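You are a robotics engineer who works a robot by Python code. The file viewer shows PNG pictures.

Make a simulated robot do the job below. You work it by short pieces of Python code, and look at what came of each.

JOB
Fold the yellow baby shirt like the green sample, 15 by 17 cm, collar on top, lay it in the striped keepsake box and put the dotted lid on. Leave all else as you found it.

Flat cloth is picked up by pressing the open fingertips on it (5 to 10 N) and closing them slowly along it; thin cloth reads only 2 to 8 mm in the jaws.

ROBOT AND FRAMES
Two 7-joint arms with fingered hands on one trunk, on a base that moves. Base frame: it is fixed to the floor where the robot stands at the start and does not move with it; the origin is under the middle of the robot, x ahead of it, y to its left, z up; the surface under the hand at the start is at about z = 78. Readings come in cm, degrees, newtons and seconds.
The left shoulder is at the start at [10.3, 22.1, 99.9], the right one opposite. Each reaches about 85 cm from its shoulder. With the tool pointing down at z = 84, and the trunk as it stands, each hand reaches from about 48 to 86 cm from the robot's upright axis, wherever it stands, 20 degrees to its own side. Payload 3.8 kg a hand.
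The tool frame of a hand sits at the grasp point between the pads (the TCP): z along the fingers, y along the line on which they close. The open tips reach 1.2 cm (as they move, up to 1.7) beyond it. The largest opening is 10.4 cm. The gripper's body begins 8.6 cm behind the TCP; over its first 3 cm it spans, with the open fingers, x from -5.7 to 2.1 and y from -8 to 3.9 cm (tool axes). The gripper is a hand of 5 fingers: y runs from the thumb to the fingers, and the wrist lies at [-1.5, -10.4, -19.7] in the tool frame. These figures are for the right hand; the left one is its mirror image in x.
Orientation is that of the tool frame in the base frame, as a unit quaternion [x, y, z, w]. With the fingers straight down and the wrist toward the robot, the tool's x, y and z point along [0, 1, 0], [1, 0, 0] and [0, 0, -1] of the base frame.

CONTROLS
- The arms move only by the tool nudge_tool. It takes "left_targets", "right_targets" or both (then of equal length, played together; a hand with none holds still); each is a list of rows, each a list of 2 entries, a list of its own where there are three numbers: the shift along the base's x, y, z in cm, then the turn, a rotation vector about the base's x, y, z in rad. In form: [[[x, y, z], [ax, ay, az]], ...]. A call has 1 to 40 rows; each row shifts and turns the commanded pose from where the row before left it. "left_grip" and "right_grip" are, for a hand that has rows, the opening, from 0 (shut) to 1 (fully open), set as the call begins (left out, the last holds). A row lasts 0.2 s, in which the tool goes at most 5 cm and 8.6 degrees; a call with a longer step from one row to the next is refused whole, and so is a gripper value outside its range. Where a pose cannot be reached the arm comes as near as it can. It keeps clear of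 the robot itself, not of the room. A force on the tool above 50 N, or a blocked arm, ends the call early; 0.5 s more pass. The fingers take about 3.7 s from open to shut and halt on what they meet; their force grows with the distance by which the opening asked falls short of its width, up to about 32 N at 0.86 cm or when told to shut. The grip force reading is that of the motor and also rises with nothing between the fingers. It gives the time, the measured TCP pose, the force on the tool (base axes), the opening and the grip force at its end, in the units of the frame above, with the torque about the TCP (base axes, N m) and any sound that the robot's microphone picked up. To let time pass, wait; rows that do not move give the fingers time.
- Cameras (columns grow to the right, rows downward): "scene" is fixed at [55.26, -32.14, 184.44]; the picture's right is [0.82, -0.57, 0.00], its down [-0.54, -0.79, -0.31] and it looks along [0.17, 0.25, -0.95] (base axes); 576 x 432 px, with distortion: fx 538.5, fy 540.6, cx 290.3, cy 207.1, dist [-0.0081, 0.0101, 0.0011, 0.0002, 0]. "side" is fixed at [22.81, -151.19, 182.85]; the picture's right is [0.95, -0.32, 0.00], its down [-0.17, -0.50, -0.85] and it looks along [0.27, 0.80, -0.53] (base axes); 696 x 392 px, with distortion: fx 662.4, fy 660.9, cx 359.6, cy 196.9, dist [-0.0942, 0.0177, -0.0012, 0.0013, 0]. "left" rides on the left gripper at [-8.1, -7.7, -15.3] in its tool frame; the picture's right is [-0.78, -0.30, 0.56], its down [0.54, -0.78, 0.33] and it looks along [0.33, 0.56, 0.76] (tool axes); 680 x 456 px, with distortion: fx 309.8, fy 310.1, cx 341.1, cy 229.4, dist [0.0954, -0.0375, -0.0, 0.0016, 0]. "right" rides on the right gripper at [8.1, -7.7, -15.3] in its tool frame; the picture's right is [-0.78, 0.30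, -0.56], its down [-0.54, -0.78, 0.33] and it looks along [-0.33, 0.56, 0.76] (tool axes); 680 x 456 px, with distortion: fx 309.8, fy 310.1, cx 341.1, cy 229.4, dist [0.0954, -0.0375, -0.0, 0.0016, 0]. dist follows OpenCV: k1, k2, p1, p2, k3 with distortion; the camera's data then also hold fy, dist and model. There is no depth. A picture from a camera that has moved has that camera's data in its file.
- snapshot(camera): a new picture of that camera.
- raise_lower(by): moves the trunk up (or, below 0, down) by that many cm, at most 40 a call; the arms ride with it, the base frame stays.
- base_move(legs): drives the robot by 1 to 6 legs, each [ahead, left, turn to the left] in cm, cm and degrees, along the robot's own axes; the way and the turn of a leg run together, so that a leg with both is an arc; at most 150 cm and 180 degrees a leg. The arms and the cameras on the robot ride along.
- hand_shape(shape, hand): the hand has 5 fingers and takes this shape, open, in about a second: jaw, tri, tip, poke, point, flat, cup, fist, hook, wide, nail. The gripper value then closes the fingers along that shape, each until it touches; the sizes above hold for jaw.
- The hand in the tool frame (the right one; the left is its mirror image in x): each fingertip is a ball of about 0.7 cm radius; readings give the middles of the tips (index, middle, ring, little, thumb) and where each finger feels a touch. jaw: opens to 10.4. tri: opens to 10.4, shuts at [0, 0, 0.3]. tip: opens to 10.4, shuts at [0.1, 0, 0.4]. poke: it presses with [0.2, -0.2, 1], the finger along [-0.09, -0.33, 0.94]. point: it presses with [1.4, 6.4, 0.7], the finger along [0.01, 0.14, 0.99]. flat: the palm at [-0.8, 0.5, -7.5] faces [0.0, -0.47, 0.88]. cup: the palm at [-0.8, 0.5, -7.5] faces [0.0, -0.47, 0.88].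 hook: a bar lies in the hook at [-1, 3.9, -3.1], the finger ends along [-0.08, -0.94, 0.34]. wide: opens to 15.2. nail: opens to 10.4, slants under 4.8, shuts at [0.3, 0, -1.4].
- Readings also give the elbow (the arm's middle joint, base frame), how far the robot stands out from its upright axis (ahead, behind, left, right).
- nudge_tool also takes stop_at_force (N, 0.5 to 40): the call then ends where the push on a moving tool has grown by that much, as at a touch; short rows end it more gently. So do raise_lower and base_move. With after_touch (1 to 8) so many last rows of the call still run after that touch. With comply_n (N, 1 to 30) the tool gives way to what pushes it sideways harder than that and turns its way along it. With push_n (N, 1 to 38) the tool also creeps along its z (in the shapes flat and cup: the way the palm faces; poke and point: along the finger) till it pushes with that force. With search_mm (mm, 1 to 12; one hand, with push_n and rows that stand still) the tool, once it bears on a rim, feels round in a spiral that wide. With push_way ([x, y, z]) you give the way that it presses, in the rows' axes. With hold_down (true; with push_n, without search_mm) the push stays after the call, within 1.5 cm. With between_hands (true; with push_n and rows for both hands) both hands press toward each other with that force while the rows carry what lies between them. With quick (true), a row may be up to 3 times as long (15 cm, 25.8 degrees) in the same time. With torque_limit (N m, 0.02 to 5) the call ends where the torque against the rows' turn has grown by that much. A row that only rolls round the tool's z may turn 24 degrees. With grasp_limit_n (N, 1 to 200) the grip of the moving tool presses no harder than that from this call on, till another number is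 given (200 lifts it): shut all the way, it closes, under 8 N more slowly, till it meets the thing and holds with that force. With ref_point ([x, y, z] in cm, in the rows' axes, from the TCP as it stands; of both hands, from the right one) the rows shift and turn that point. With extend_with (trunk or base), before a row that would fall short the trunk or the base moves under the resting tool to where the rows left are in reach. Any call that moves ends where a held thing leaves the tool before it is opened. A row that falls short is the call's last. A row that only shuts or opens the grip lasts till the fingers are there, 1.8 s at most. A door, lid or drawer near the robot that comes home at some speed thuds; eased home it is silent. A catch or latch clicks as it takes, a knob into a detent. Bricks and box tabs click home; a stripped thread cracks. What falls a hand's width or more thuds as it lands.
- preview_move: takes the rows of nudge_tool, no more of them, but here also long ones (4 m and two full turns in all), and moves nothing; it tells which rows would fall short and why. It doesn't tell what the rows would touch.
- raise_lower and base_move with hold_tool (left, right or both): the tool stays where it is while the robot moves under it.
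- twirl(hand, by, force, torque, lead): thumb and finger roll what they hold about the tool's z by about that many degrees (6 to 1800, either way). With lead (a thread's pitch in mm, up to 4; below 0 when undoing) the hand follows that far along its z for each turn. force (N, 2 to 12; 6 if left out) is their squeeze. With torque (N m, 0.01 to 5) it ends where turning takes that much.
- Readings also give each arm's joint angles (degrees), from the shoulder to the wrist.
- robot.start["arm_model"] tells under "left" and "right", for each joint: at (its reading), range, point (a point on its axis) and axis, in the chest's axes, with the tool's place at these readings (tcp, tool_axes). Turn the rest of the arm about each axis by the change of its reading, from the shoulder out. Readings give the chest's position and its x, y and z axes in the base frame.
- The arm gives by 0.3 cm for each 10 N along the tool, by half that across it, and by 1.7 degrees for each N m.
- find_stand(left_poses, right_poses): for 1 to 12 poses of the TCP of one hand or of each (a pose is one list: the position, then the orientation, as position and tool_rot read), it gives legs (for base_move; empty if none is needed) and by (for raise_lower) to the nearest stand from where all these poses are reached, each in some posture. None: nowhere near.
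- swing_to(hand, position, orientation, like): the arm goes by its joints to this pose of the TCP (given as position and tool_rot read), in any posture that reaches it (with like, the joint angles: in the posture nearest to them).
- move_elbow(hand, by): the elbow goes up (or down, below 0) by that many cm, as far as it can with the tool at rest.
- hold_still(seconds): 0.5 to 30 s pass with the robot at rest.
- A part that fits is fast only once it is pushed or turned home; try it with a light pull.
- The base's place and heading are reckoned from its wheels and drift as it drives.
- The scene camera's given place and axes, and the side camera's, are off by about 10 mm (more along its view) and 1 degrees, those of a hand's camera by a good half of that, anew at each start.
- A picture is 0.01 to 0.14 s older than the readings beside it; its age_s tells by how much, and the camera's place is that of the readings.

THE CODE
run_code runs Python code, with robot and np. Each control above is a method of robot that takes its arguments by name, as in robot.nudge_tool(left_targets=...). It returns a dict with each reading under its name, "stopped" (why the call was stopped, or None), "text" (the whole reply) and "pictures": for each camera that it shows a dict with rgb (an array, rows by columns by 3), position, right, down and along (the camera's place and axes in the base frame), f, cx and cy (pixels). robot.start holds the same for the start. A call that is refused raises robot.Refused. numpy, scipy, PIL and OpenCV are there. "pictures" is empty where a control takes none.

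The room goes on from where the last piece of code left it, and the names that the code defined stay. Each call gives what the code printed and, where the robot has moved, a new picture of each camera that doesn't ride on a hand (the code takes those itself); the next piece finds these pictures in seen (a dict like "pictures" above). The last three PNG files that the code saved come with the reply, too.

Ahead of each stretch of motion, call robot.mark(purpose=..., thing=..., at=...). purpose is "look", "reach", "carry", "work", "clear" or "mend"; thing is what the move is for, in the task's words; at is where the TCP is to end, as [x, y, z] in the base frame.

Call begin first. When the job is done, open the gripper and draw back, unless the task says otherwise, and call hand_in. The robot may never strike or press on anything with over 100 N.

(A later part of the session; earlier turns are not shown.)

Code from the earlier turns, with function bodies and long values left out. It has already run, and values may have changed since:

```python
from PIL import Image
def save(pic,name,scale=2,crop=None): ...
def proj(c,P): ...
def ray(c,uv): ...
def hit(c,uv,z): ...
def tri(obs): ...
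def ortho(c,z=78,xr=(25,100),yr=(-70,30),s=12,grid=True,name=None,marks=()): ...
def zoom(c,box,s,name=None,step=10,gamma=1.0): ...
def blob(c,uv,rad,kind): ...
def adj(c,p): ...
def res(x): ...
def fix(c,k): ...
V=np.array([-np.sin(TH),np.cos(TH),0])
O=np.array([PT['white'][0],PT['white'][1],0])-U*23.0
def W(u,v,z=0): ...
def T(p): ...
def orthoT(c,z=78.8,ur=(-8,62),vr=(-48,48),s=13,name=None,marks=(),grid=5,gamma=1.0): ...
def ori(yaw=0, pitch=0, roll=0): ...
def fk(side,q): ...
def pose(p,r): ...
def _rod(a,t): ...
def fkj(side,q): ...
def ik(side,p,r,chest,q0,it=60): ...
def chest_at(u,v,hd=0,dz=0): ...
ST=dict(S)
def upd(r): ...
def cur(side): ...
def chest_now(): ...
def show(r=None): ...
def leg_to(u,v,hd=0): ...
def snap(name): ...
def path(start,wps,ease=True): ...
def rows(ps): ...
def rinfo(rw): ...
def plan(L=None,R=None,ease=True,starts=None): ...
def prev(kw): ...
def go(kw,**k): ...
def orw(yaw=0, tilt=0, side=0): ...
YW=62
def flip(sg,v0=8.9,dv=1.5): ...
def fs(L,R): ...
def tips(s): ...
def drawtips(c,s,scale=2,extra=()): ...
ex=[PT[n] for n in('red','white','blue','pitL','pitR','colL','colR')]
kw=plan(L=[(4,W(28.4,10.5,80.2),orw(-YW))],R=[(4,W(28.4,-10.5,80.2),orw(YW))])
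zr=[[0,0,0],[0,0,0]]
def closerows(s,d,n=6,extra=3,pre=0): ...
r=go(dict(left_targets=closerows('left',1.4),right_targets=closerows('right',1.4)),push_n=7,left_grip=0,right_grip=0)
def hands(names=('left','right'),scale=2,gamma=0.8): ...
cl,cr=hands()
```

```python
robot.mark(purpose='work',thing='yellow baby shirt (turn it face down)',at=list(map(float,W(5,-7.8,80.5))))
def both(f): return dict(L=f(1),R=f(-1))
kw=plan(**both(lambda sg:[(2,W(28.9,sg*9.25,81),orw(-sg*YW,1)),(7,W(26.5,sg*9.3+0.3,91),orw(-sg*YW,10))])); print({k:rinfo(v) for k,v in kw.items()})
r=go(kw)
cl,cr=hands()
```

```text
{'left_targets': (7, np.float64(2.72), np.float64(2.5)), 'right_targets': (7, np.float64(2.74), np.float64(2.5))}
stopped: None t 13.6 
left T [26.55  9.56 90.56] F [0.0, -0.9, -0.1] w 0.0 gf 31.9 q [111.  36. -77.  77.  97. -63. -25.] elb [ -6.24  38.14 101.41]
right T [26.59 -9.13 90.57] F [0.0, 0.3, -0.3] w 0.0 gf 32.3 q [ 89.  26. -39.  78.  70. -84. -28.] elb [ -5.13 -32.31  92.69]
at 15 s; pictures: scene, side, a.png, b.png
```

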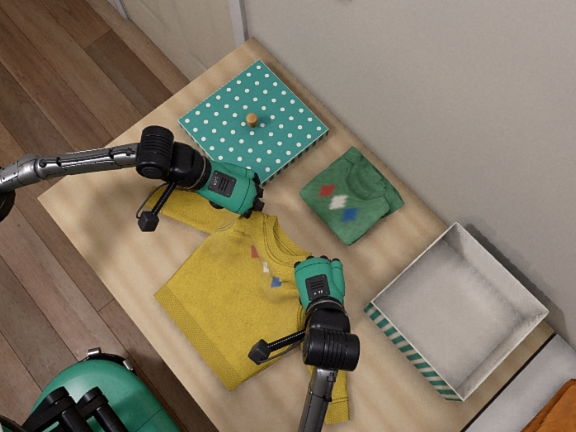

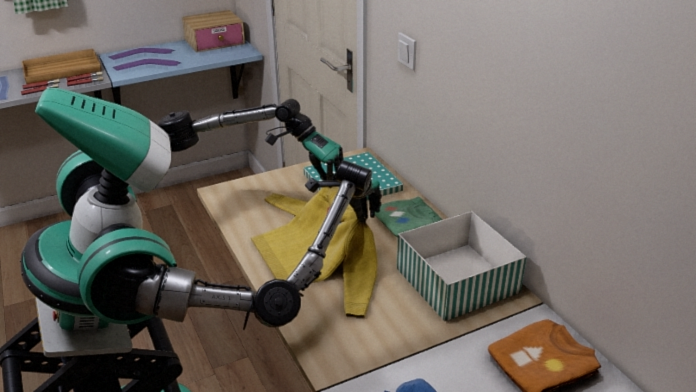

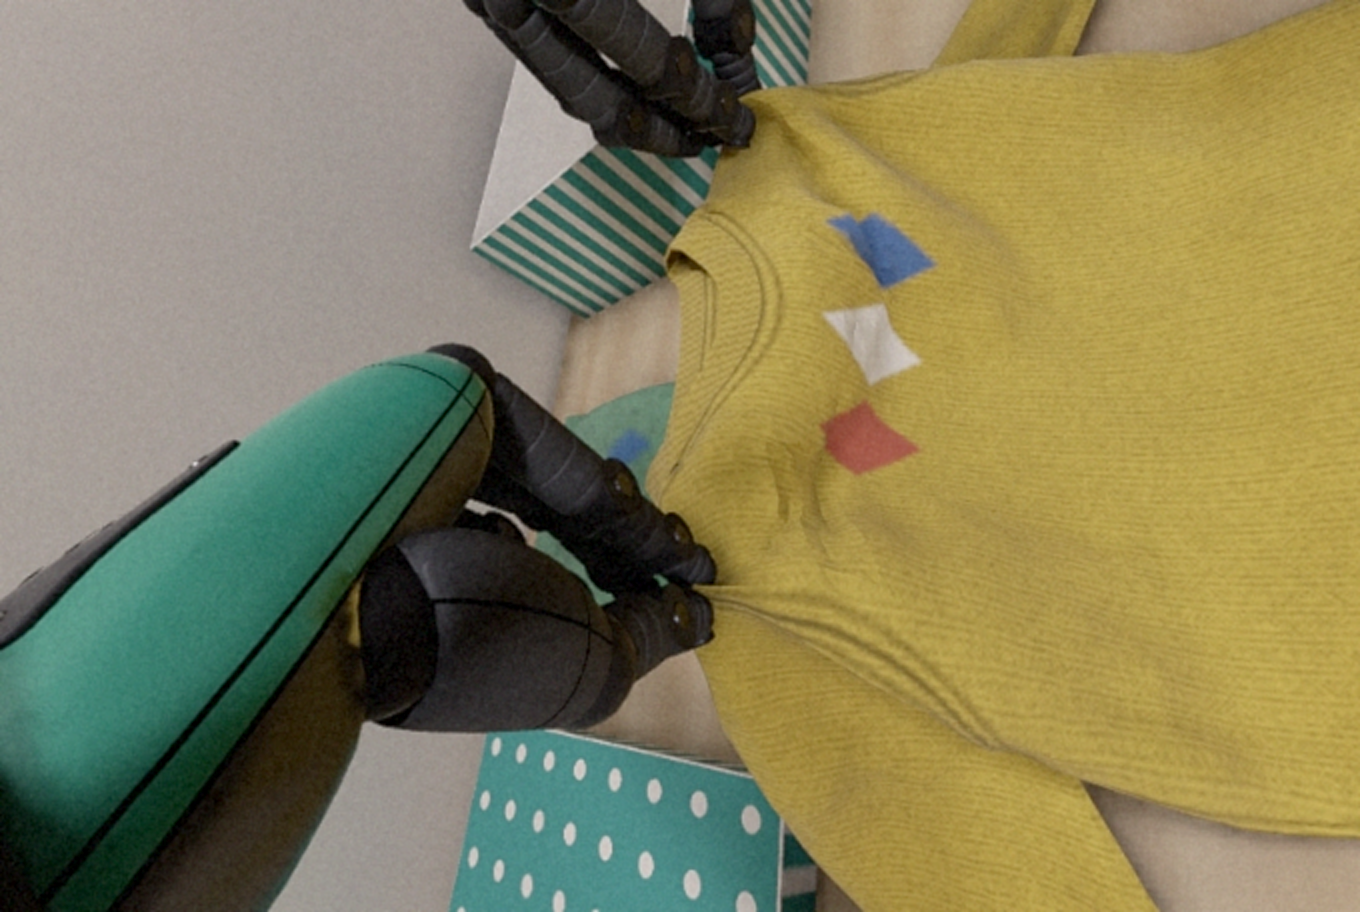

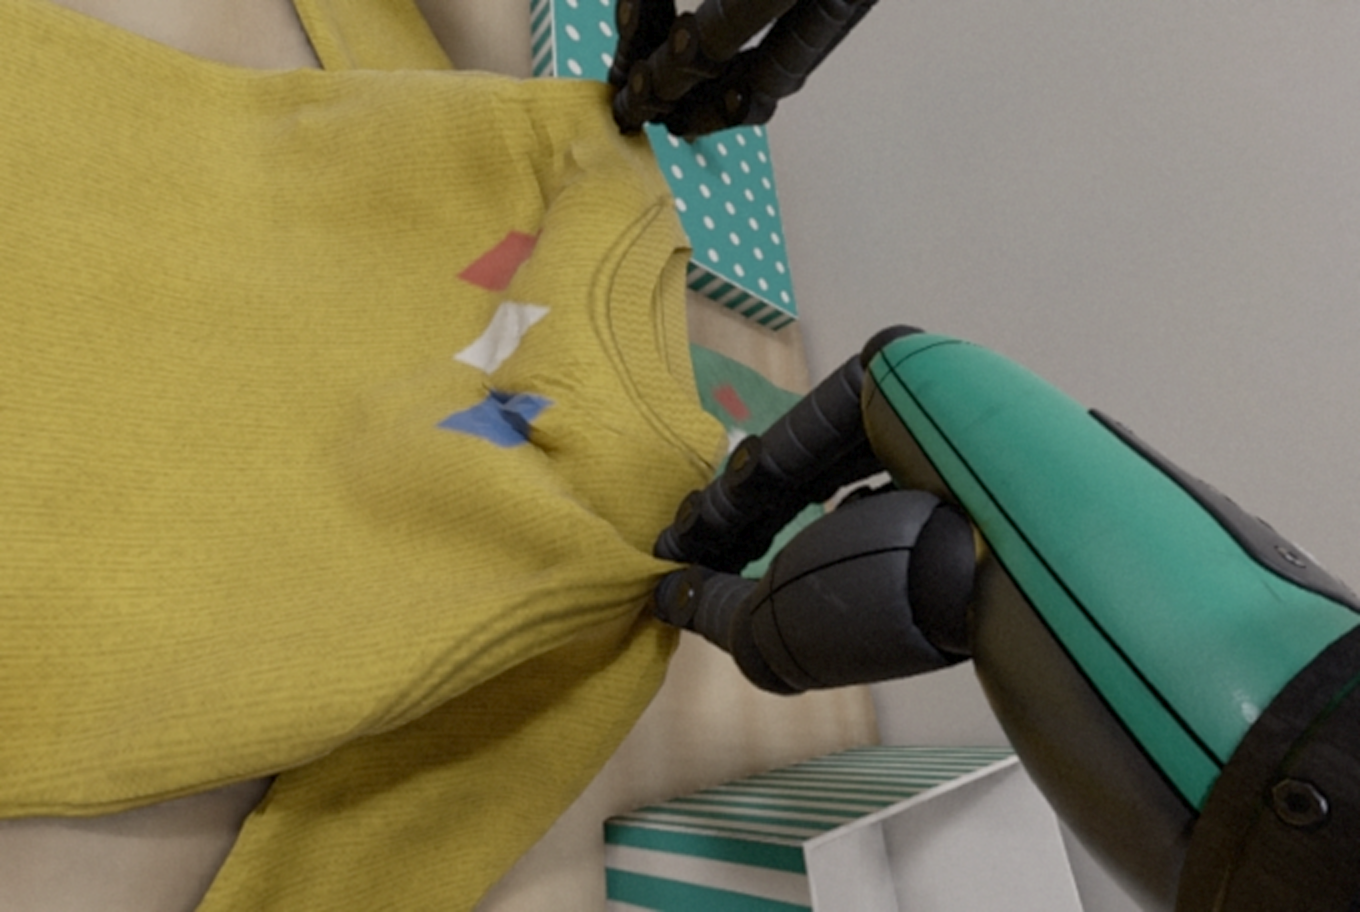

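```python
kw=plan(**both(lambda sg:[(6,W(26,sg*9.3+1.2,103),orw(-sg*YW,26)),(12,W(31,sg*9.3+2,111),orw(-sg*YW,40))])); print({k:rinfo(v) for k,v in kw.items()})
r=go(kw)
cl,cr=hands()
csd=snap('side'); zoom(csd,(200,40,520,330),4,'c.png',step=0,gamma=0.8)
```

```text
{'left_targets': (12, np.float64(2.78), np.float64(3.6)), 'right_targets': (12, np.float64(2.78), np.float64(3.6))}
stopped: None t 18.9 
left T [ 31.01  11.37 110.97] F [-0.2, -1.4, -0.3] w 0.0 gf 32.1 q [122.  36. -69.  76.  88. -56. -33.] elb [ -7.21  38.2  106.89]
right T [ 30.94  -7.27 111.01] F [0.4, -0.2, -0.3] w 0.0 gf 32.6 q [105.  22. -37.  76.  62. -73. -35.] elb [ -3.54 -30.44 100.31]
at 21 s; pictures: scene, side, a.png, b.png, c.png
```

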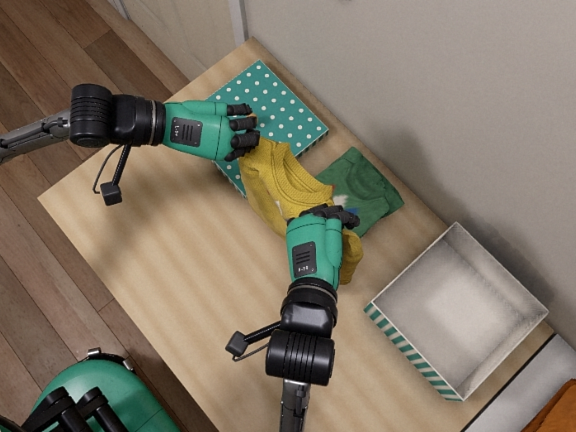

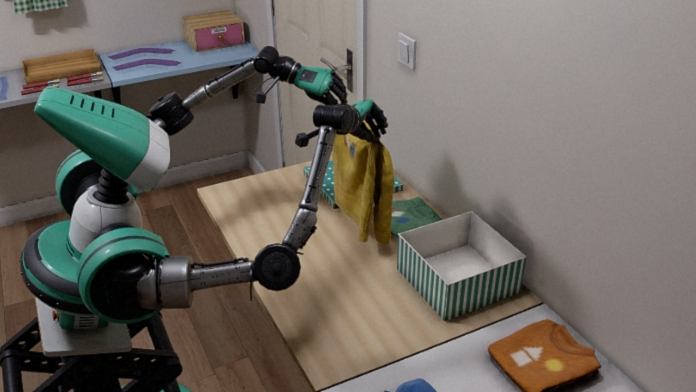

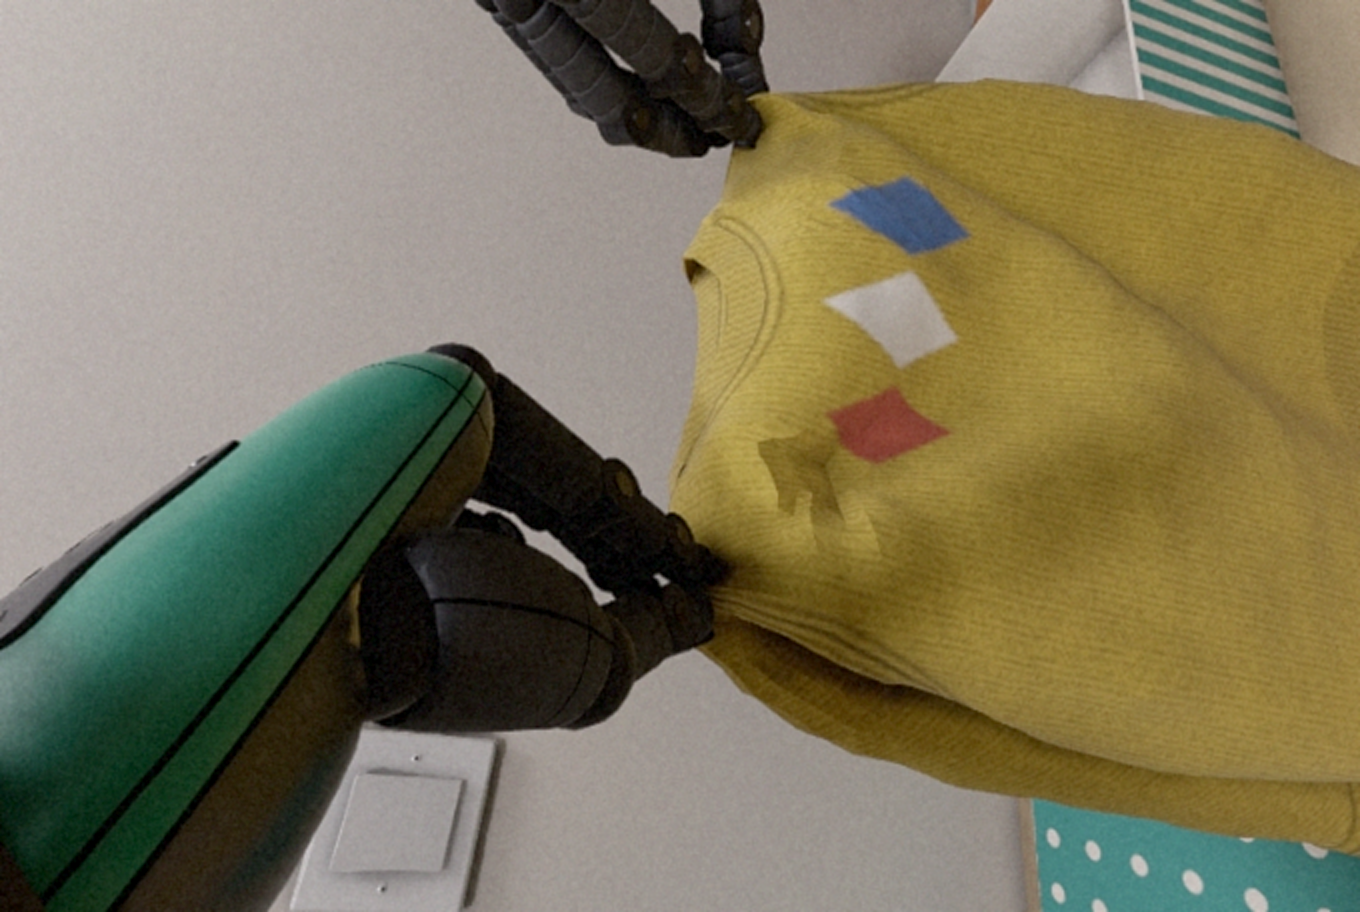

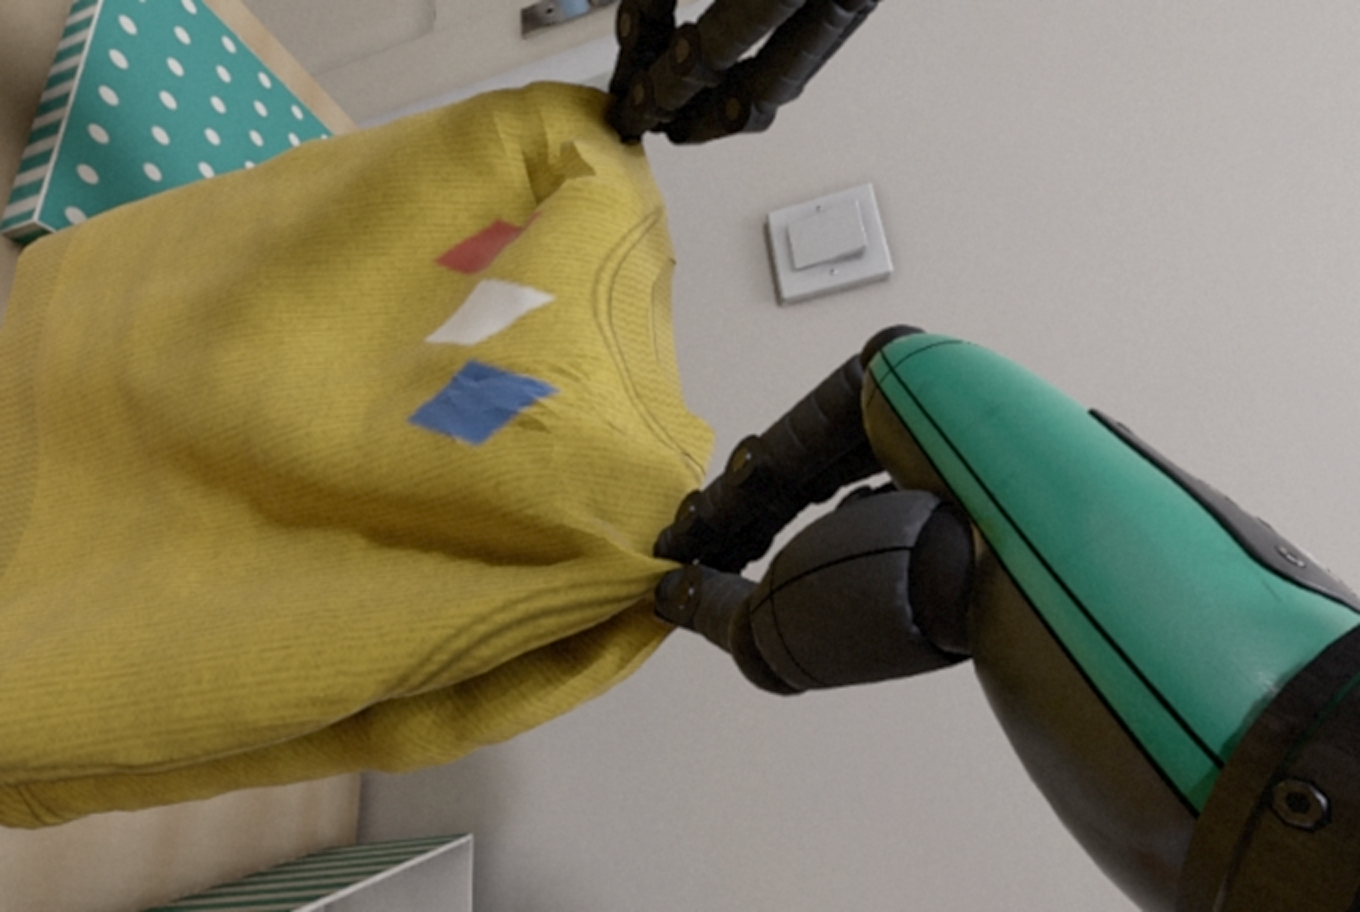

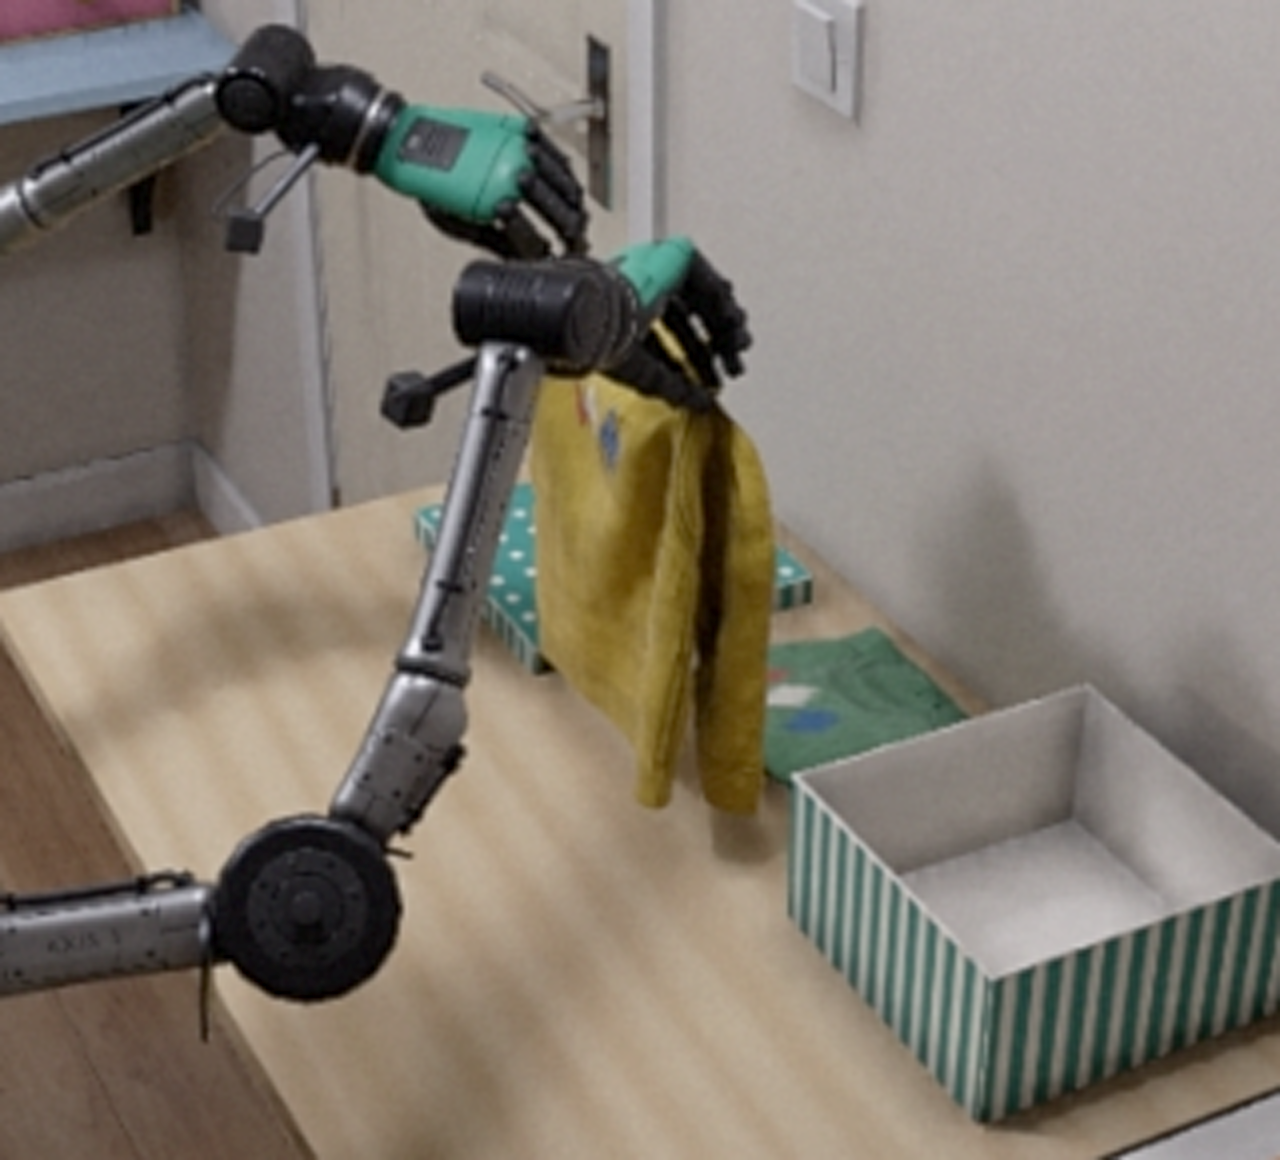

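```python
def hitv(c,uv,v):
    d=ray(c,uv);p=np.asarray(c['position']); t=(v-(p-O)@V)/(d@V); return T(p+d*t)
for v in(-9,-10,-11,-12): print(v,hitv(csd,(362.5,240.8),v),hitv(csd,(383,242.5),v))
print(T(hit(csd,(383,252),78)))
csn=snap('scene'); zoom(csn,(220,110,420,320),5,'a.png',gamma=0.8)
for v in(13,14,15): print(v,hitv(cr,(10,125),v))
def lay(sg,tl=40,ue=5.5):
    y=-sg*YW; v=sg*9.3+2
    return [(3,W(35,v,110),orw(y,40)),(7,W(31.5,v,104.5),orw(y,40)),(13,W(20,v,93.5),orw(y,tl)),(20,W(ue+1.5,v,82),orw(y,tl)),(22,W(ue,v,80.3),orw(y,tl))]
for tl in(15,20,25,40):
    kw=plan(**both(lambda sg:lay(sg,tl))); prev(kw)
```

```text
-9 [27.17 -9.   83.29] [33.25 -9.   80.73]
-10 [ 26.65 -10.    84.11] [ 32.67 -10.    81.57]
-11 [ 26.13 -11.    84.92] [ 32.1 -11.   82.4]
-12 [ 25.61 -12.    85.73] [ 31.53 -12.    83.23]
[33.04 -9.47 78.  ]
13 [29.27 13.   80.69]
14 [29.99 14.   79.2 ]
15 [30.72 15.   77.71]
{'left_targets': (22, np.float64(2.89), np.float64(6.0)), 'right_targets': (22, np.float64(2.89), np.float64(6.0))}
every row is in reach
left fingertips at the last pose, as now bent (base frame): [[43.1, -4.7, 79.8], [44.2, -3.4, 80.2], [45.2, -2.1, 80.9], [46.3, -1.6, 82.5], [42.8, -3.4, 80.0]]
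right fingertips at the last pose, as now bent (base frame): [[45.7, -21.6, 79.8], [47.1, -22.2, 80.1], [48.5, -23.1, 80.9], [49.6, -23.5, 82.5], [45.7, -23.0, 79.9]]
{'left_targets': (22, np.float64(2.89), np.float64(4.8)), 'right_targets': (22, np.float64(2.89), np.float64(4.8))}
every row is in reach
left fingertips at the last pose, as now bent (base frame): [[43.2, -4.7, 79.8], [44.2, -3.4, 80.3], [45.2, -2.2, 81.1], [46.1, -1.6, 82.8], [42.9, -3.4, 80.0]]
right fingertips at the last pose, as now bent (base frame): [[45.7, -21.6, 79.7], [47.1, -22.2, 80.2], [48.4, -23.1, 81.1], [49.4, -23.5, 82.8], [45.7, -23.0, 79.9]]
{'left_targets': (22, np.float64(2.89), np.float64(3.6)), 'right_targets': (22, np.float64(2.89), np.float64(3.6))}
every row is in reach
left fingertips at the last pose, as now bent (base frame): [[43.2, -4.7, 79.8], [44.2, -3.4, 80.4], [45.1, -2.2, 81.3], [45.8, -1.6, 83.1], [42.9, -3.4, 79.9]]
right fingertips at the last pose, as now bent (base frame): [[45.8, -21.6, 79.7], [47.1, -22.2, 80.3], [48.3, -23.1, 81.2], [49.1, -23.5, 83.0], [45.8, -23.0, 79.8]]
{'left_targets': (22, np.float64(2.89), np.float64(0.2)), 'right_targets': (22, np.float64(2.89), np.float64(0.2))}
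left hand would fall short: row 19, 20, 21, 22 (row 19: joint 4 at its end (1 is at the shoulder); short by 0.9 cm and 0.0 degrees; the last pose is in reach with the trunk moved by 5.0 cm; with extend_with the robot looks for a place from which the rows are in reach)
right hand would fall short: row 19, 20, 21, 22 (row 19: joint 4 at its end (1 is at the shoulder); short by 0.6 cm and 0.0 degrees; the last pose is in reach with the trunk moved by 5.0 cm; with extend_with the robot looks for a place from which the rows are in reach)
left fingertips at the last pose, as now bent (base frame): [[43.4, -4.7, 79.8], [44.1, -3.4, 80.7], [44.8, -2.2, 81.8], [45.0, -1.7, 83.7], [43.0, -3.4, 79.9]]
right fingertips at the last pose, as now bent (base frame): [[45.9, -21.6, 79.7], [47.1, -22.2, 80.6], [48.0, -23.2, 81.8], [48.4, -23.7, 83.7], [45.9, -23.0, 79.8]]
at 21 s; pictures: scene, side, a.png
```

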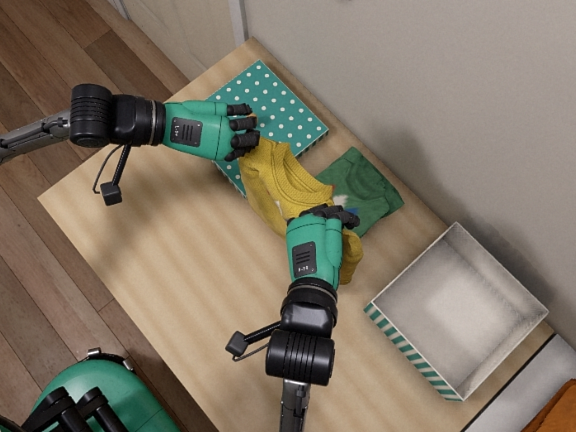

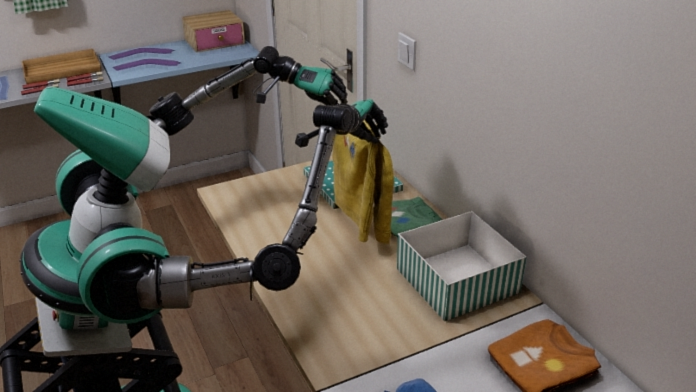

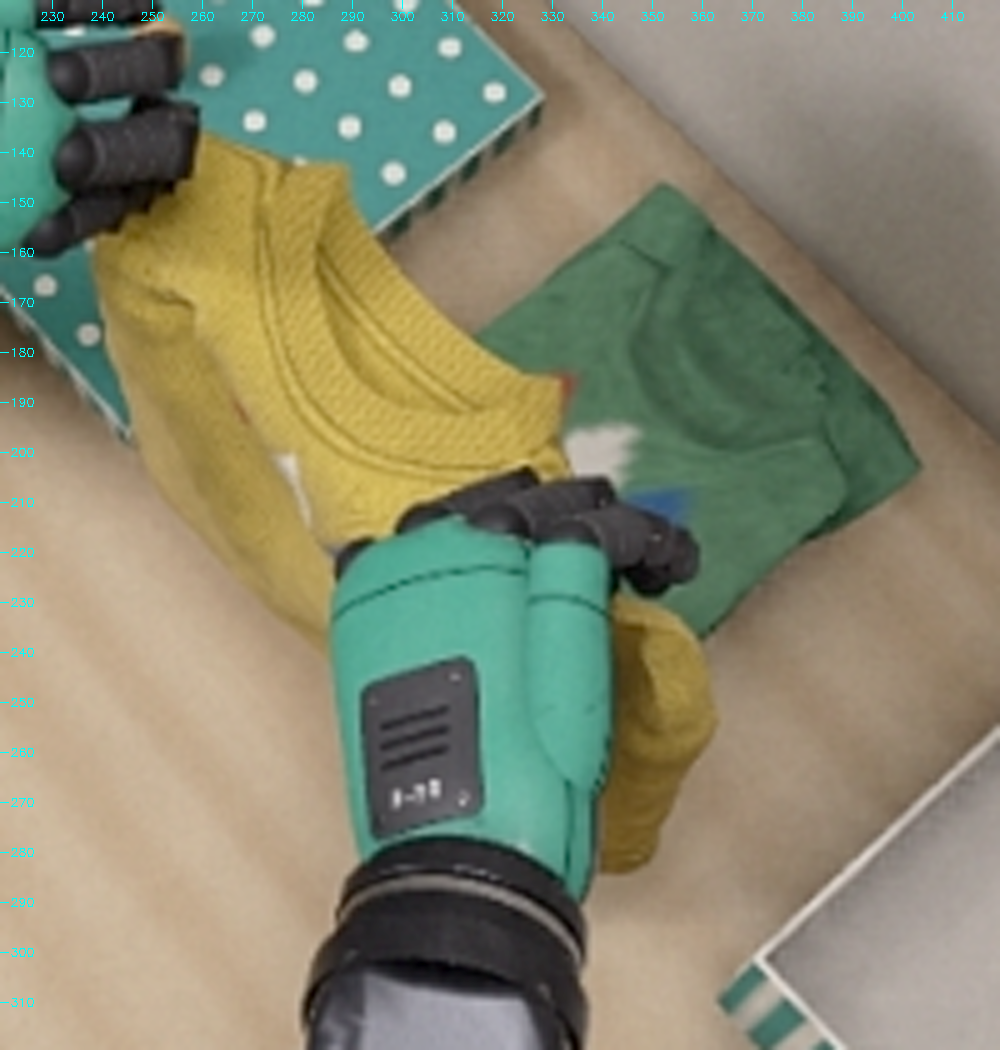

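```python
def lay(sg,tl=36,ue=8):
    y=-sg*YW; v=sg*9.3+2
    return [(5,W(37.3,v,109.5),orw(y,40)),(10,W(33,v,104),orw(y,40)),(16,W(21.5,v,94.5),orw(y,40)),(24,W(ue,v,84),orw(y,tl))]
kw=plan(**both(lay)); r=prev(kw)
if 'every row is in reach' in r['text']:
    r=go(kw)
    cl,cr=hands(); csd=snap('side'); zoom(csd,(200,120,480,340),5,'c.png',step=0,gamma=0.8)
```

```text
{'left_targets': (24, np.float64(2.85), np.float64(0.7)), 'right_targets': (24, np.float64(2.85), np.float64(0.7))}
every row is in reach
left fingertips at the last pose, as now bent (base frame): [[45.8, -4.3, 83.4], [46.6, -3.0, 84.3], [47.4, -1.8, 85.3], [47.7, -1.4, 87.3], [45.5, -3.0, 83.6]]
right fingertips at the last pose, as now bent (base frame): [[48.4, -21.2, 83.4], [49.6, -21.9, 84.2], [50.6, -22.8, 85.4], [51.1, -23.3, 87.2], [48.3, -22.6, 83.5]]
stopped: None t 26.6 
left T [ 8.05 11.3  84.01] F [0.2, -1.5, 0.2] w 0.0 gf 31.8 q [ 96.  75. -81. 144.  42. -42.  15.] elb [-21.23  50.56  98.01]
right T [ 7.92 -7.34 83.99] F [0.5, -0.1, 0.0] w 0.0 gf 31.5 q [ 48.  56. -34. 144.  41. -60.  -3.] elb [-20.71 -44.55  85.8 ]
at 29 s; pictures: scene, side, a.png, b.png, c.png
```

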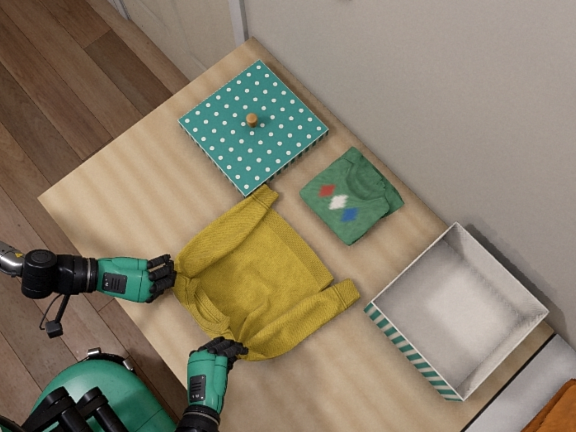

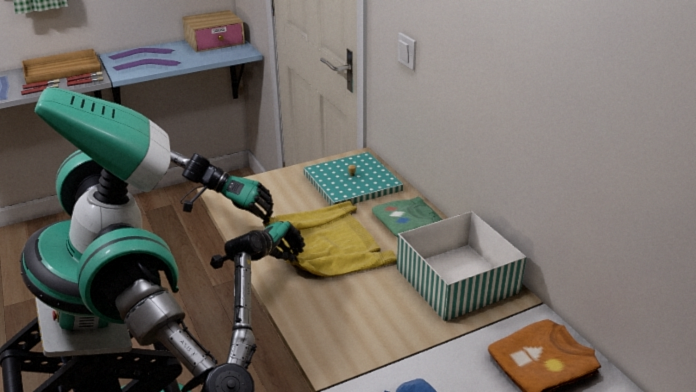

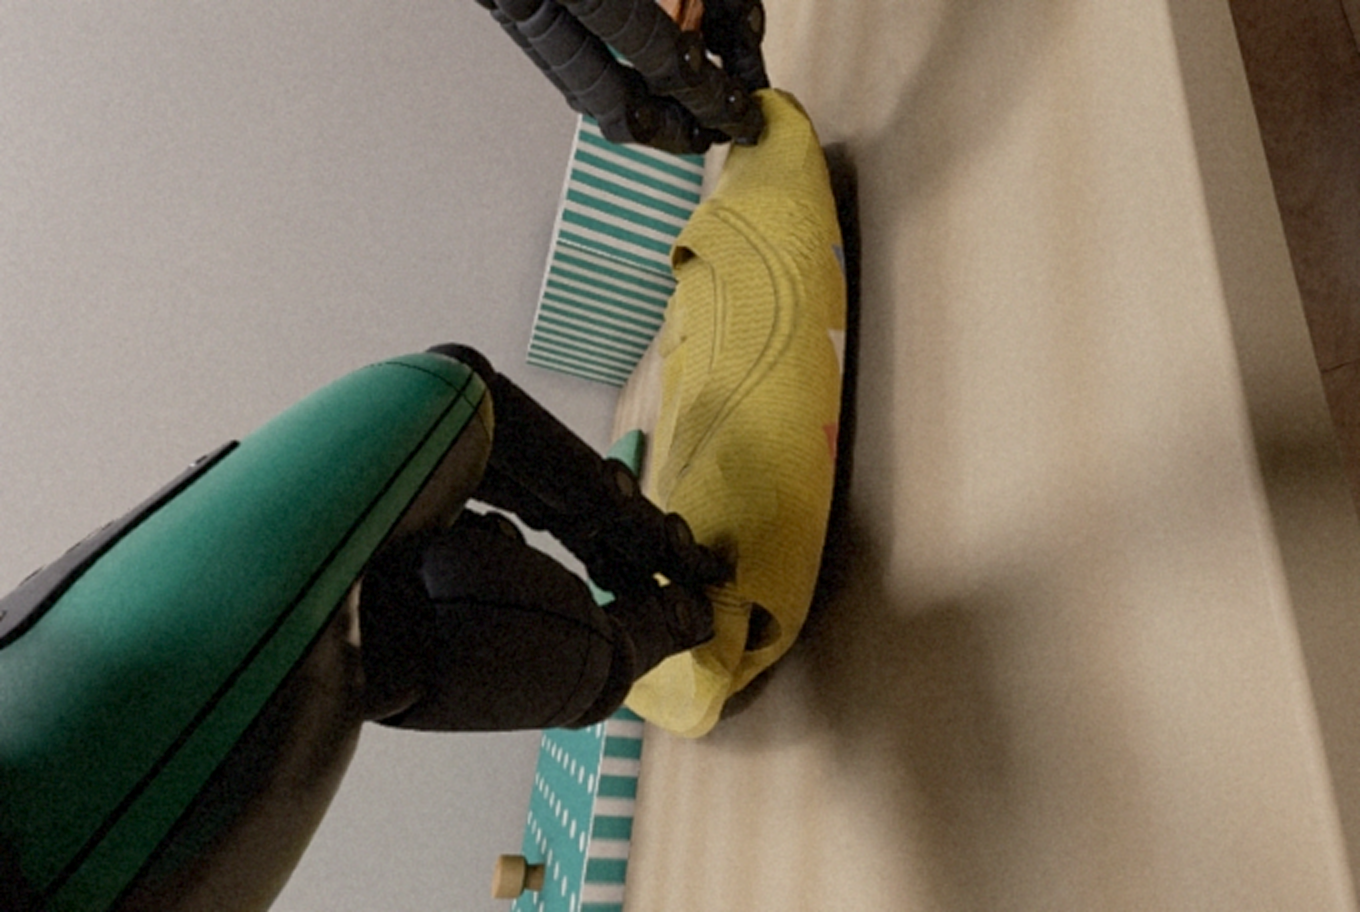

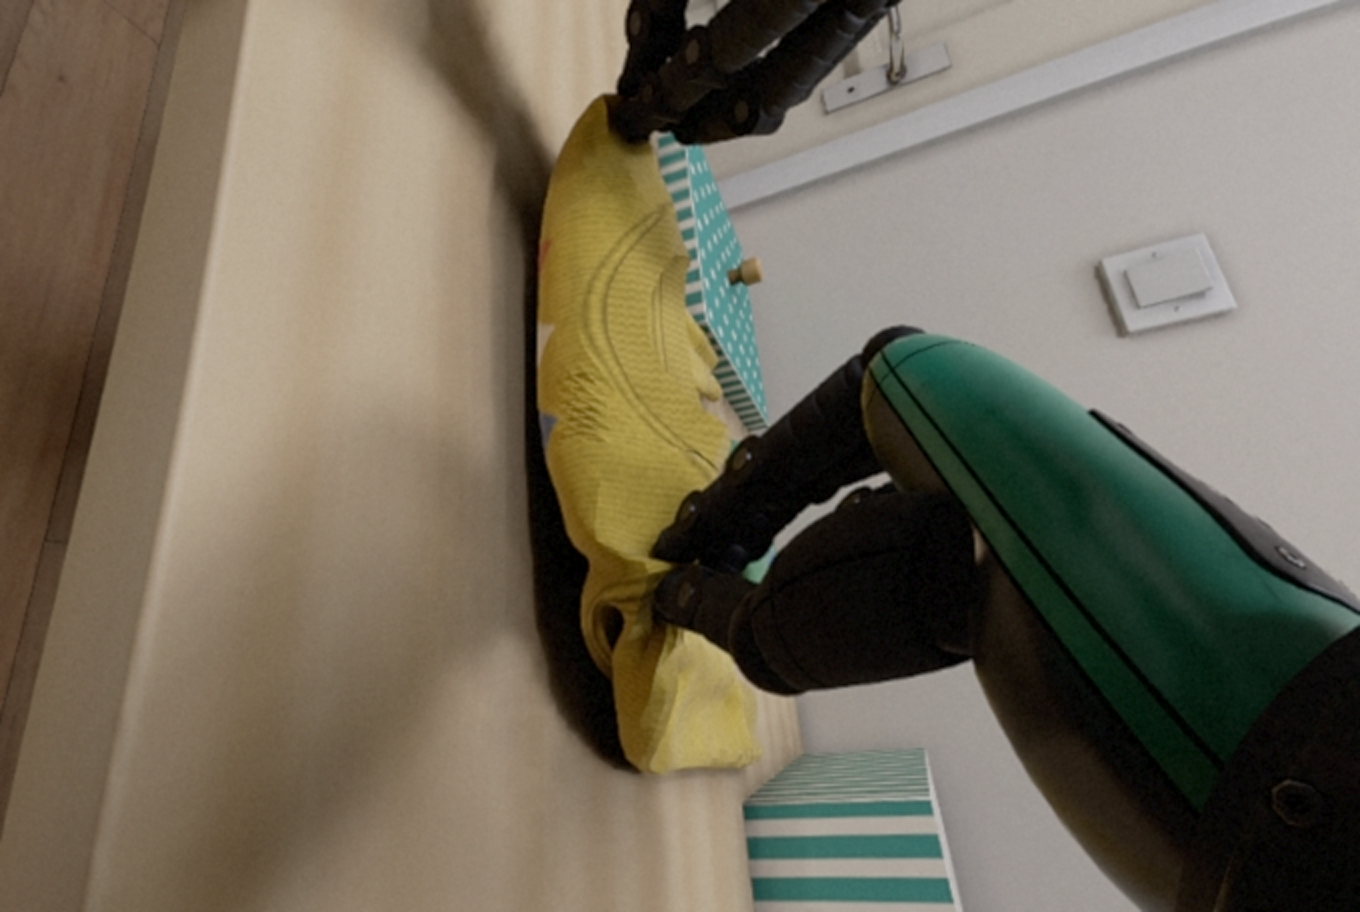

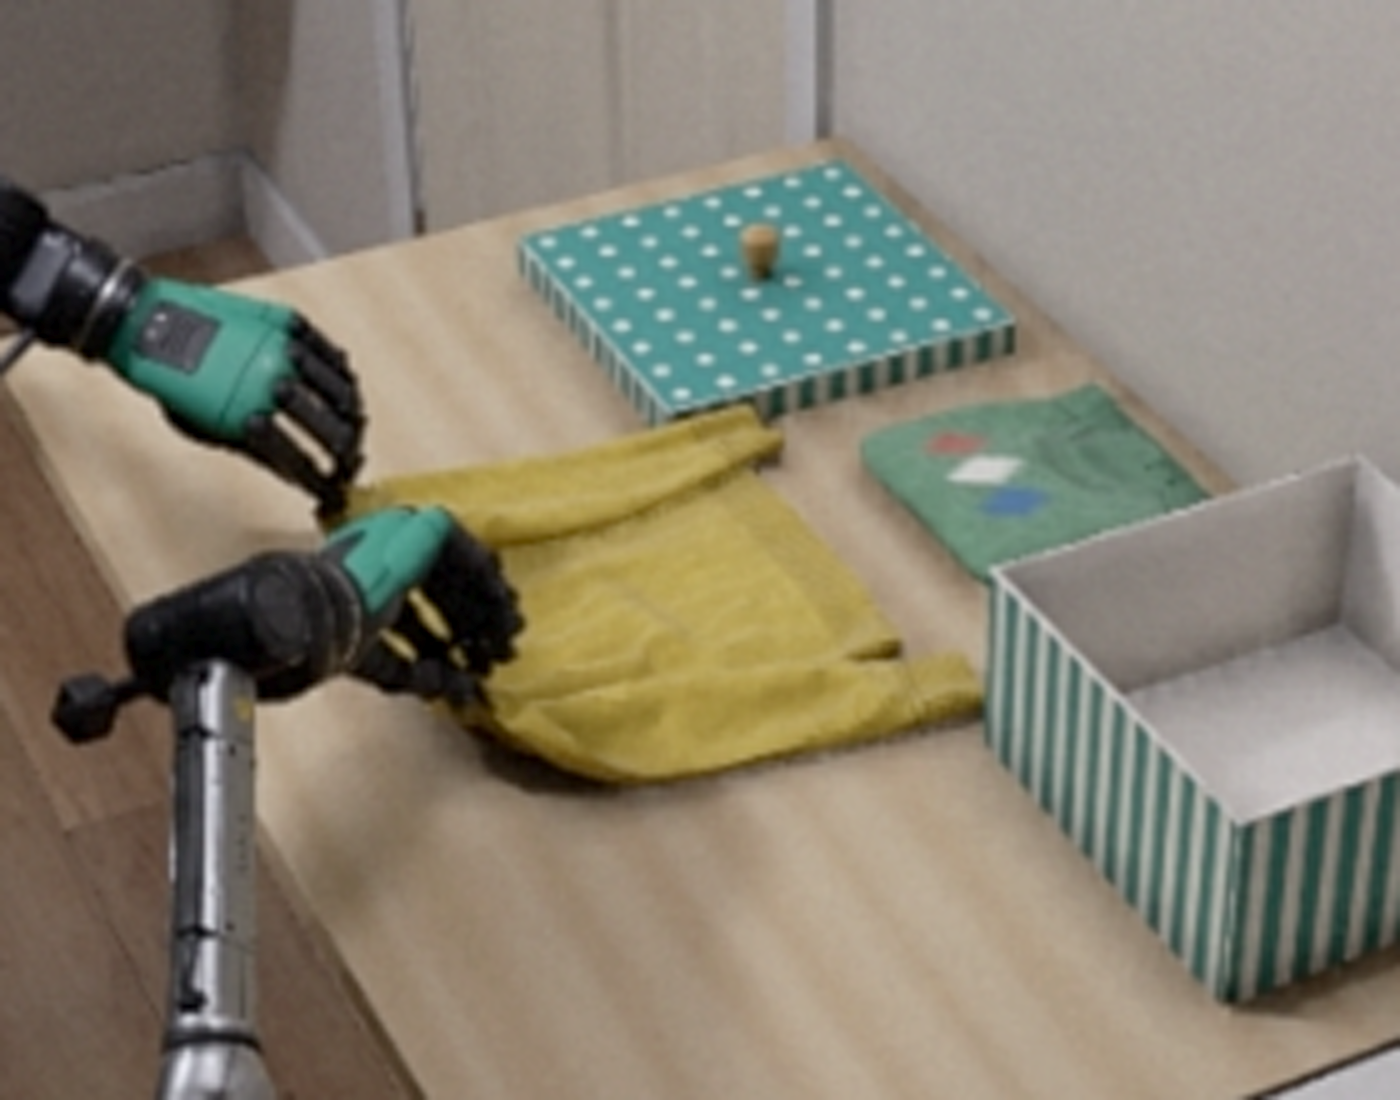

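```python
def top(z=78.6,name='a.png',ur=(-6,44),vr=(-30,32),s=20,marks=(),c=None):
    c=c or snap('scene'); orthoT(c,z=z,ur=ur,vr=vr,s=s,name=name,marks=marks,gamma=0.85); return c
csn=top()
orthoT(csd,z=78.6,ur=(-6,44),vr=(-30,32),s=20,name='b.png');
```

```text
at 33 s; pictures: a.png, b.png
```

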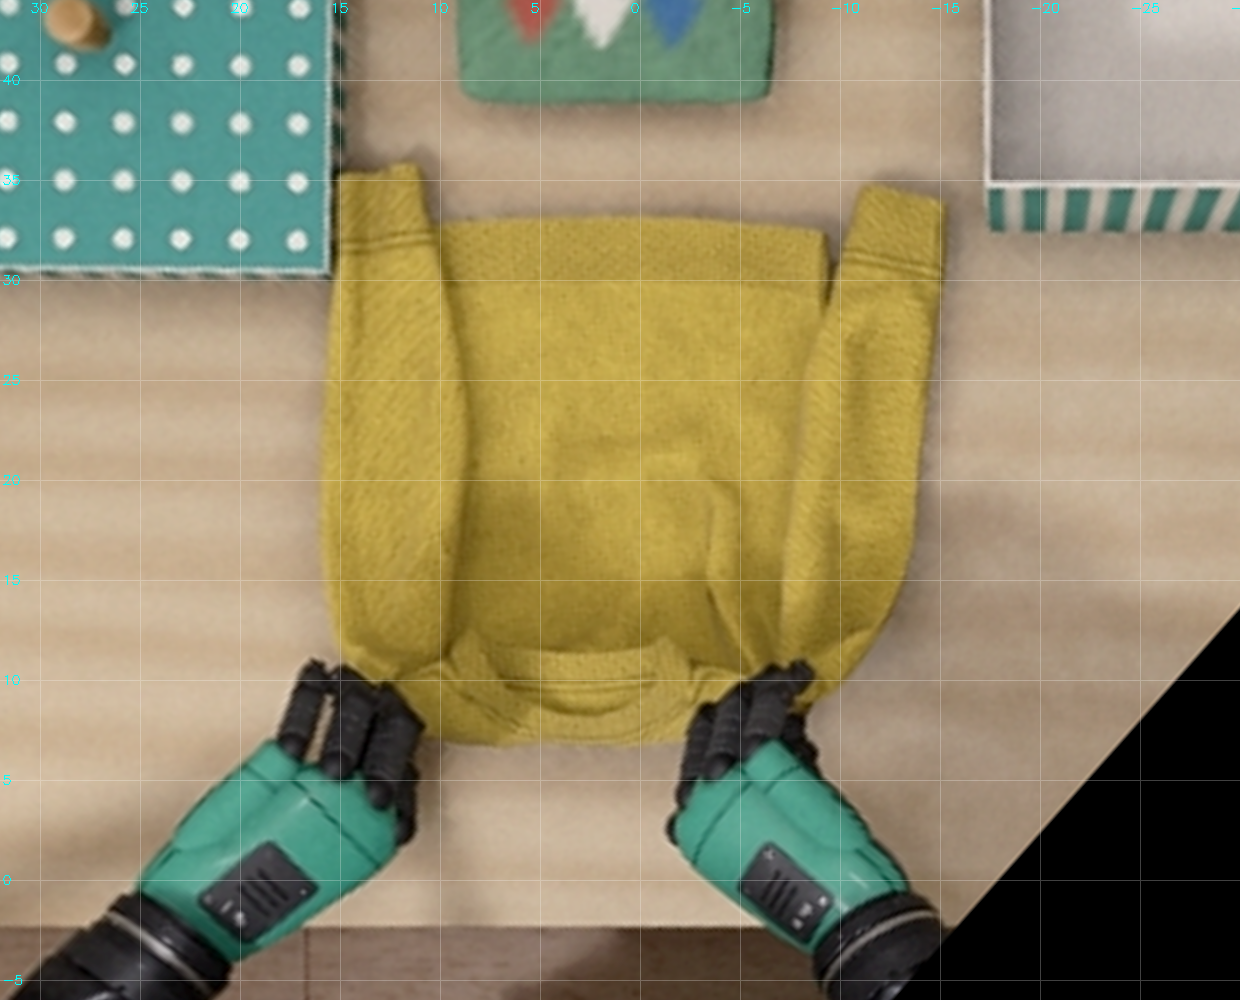

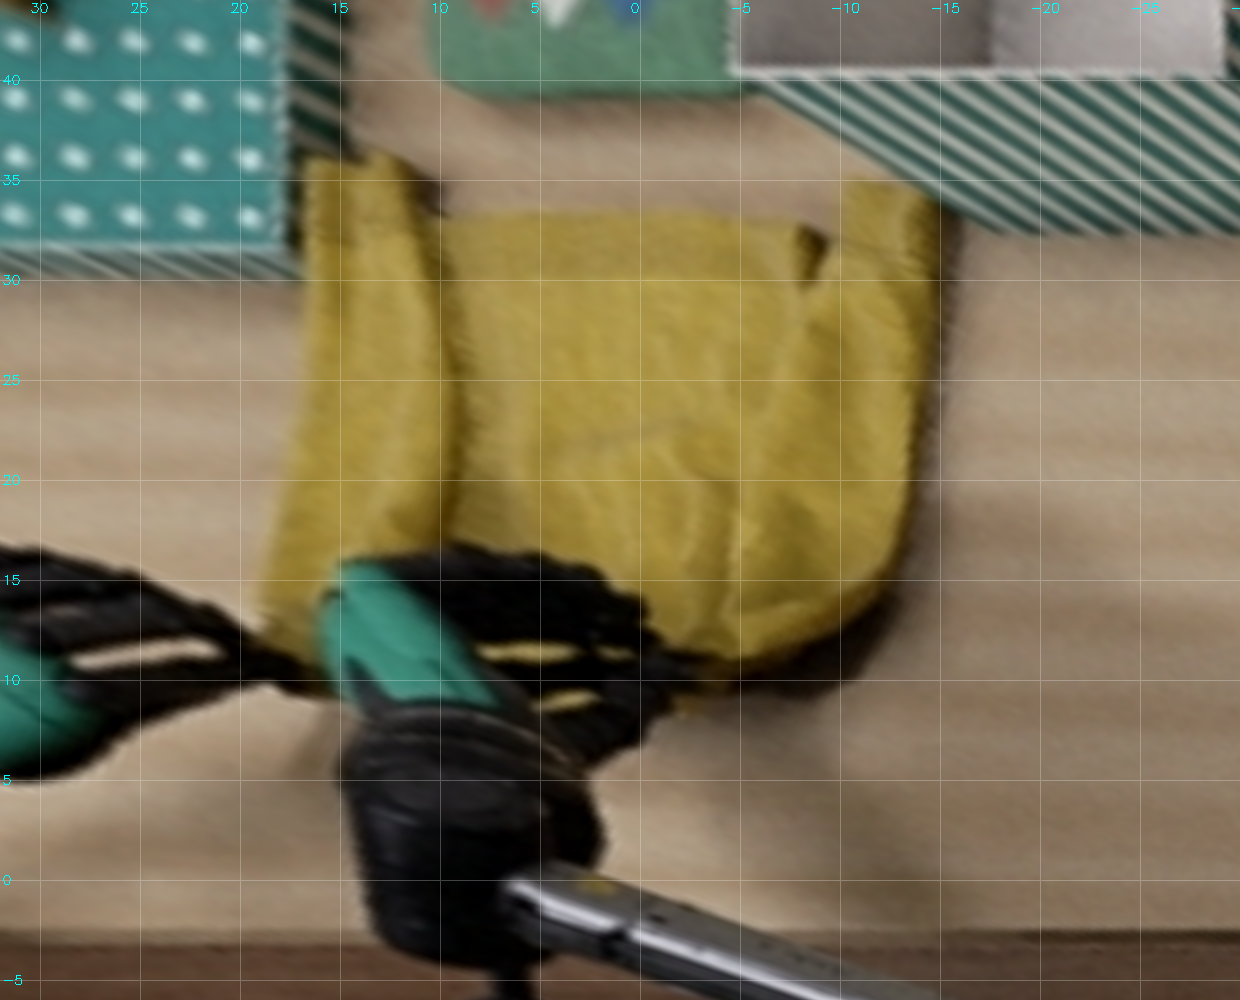

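```python
kw=plan(**both(lambda sg:[(8,W(5.7,sg*9.3+2,82.3),orw(-sg*YW,72))])); r=prev(kw)
```

```text
{'left_targets': (8, np.float64(0.53), np.float64(6.7)), 'right_targets': (8, np.float64(0.51), np.float64(6.6))}
left hand would fall short: row 2, 3, 4, 5, 6, 7 (row 2: joint 4 at its end (1 is at the shoulder); short by 0.4 cm and 4.0 degrees; the last pose is in reach with the trunk moved by 5.0 cm; with extend_with the robot looks for a place from which the rows are in reach)
right hand would fall short: row 2, 3, 4, 5, 6, 7 (row 2: joint 4 at its end (1 is at the shoulder); short by 0.4 cm and 4.0 degrees; the last pose is in reach with the trunk moved by 5.0 cm; with extend_with the robot looks for a place from which the rows are in reach)
left fingertips at the last pose, as now bent (base frame): [[43.8, -4.6, 81.9], [44.0, -3.4, 83.2], [43.9, -2.4, 84.6], [43.1, -2.1, 86.4], [43.5, -3.3, 81.9]]
right fingertips at the last pose, as now bent (base frame): [[46.5, -21.4, 81.9], [47.1, -22.2, 83.2], [47.3, -23.3, 84.6], [46.6, -23.9, 86.3], [46.5, -22.8, 81.8]]
at 38 s; pictures: scene, side
```

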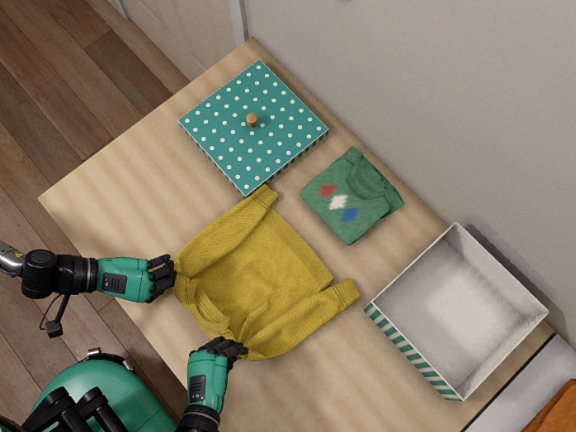

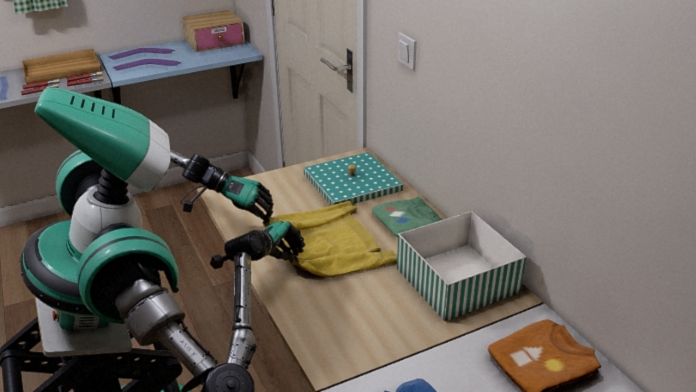

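```python
r=go(kw,extend_with='trunk'); print(ST['chest position'],T(ST['chest position']),ST['chest axes'],ST['trunk travel left (down, up)'])
cl,cr=hands(); csn=top(name='c.png')
```

```text
stopped: None t 45.3 
left T [ 5.56 11.27 82.29] F [1.2, -2.4, -0.1] w 0.0 gf 31.8 q [ 51.  71. -85. 136. -67. -43.  59.] elb [-26.02  49.76  96.4 ]
right T [ 5.71 -7.28 82.41] F [1.0, -0.1, 0.2] w 0.0 gf 32.2 q [ -5.  41. -25. 136. -36. -14.   3.] elb [-38.53 -39.27  83.51]
[2.27, -20.35, 106.97] [-37.5    0.98 106.97] [[0.9586, 0.1439, -0.2457], [-0.1485, 0.9889, 0.0], [0.243, 0.0364, 0.9693]] [-14.8, 30.8]
at 48 s; pictures: scene, side, a.png, b.png, c.png
```

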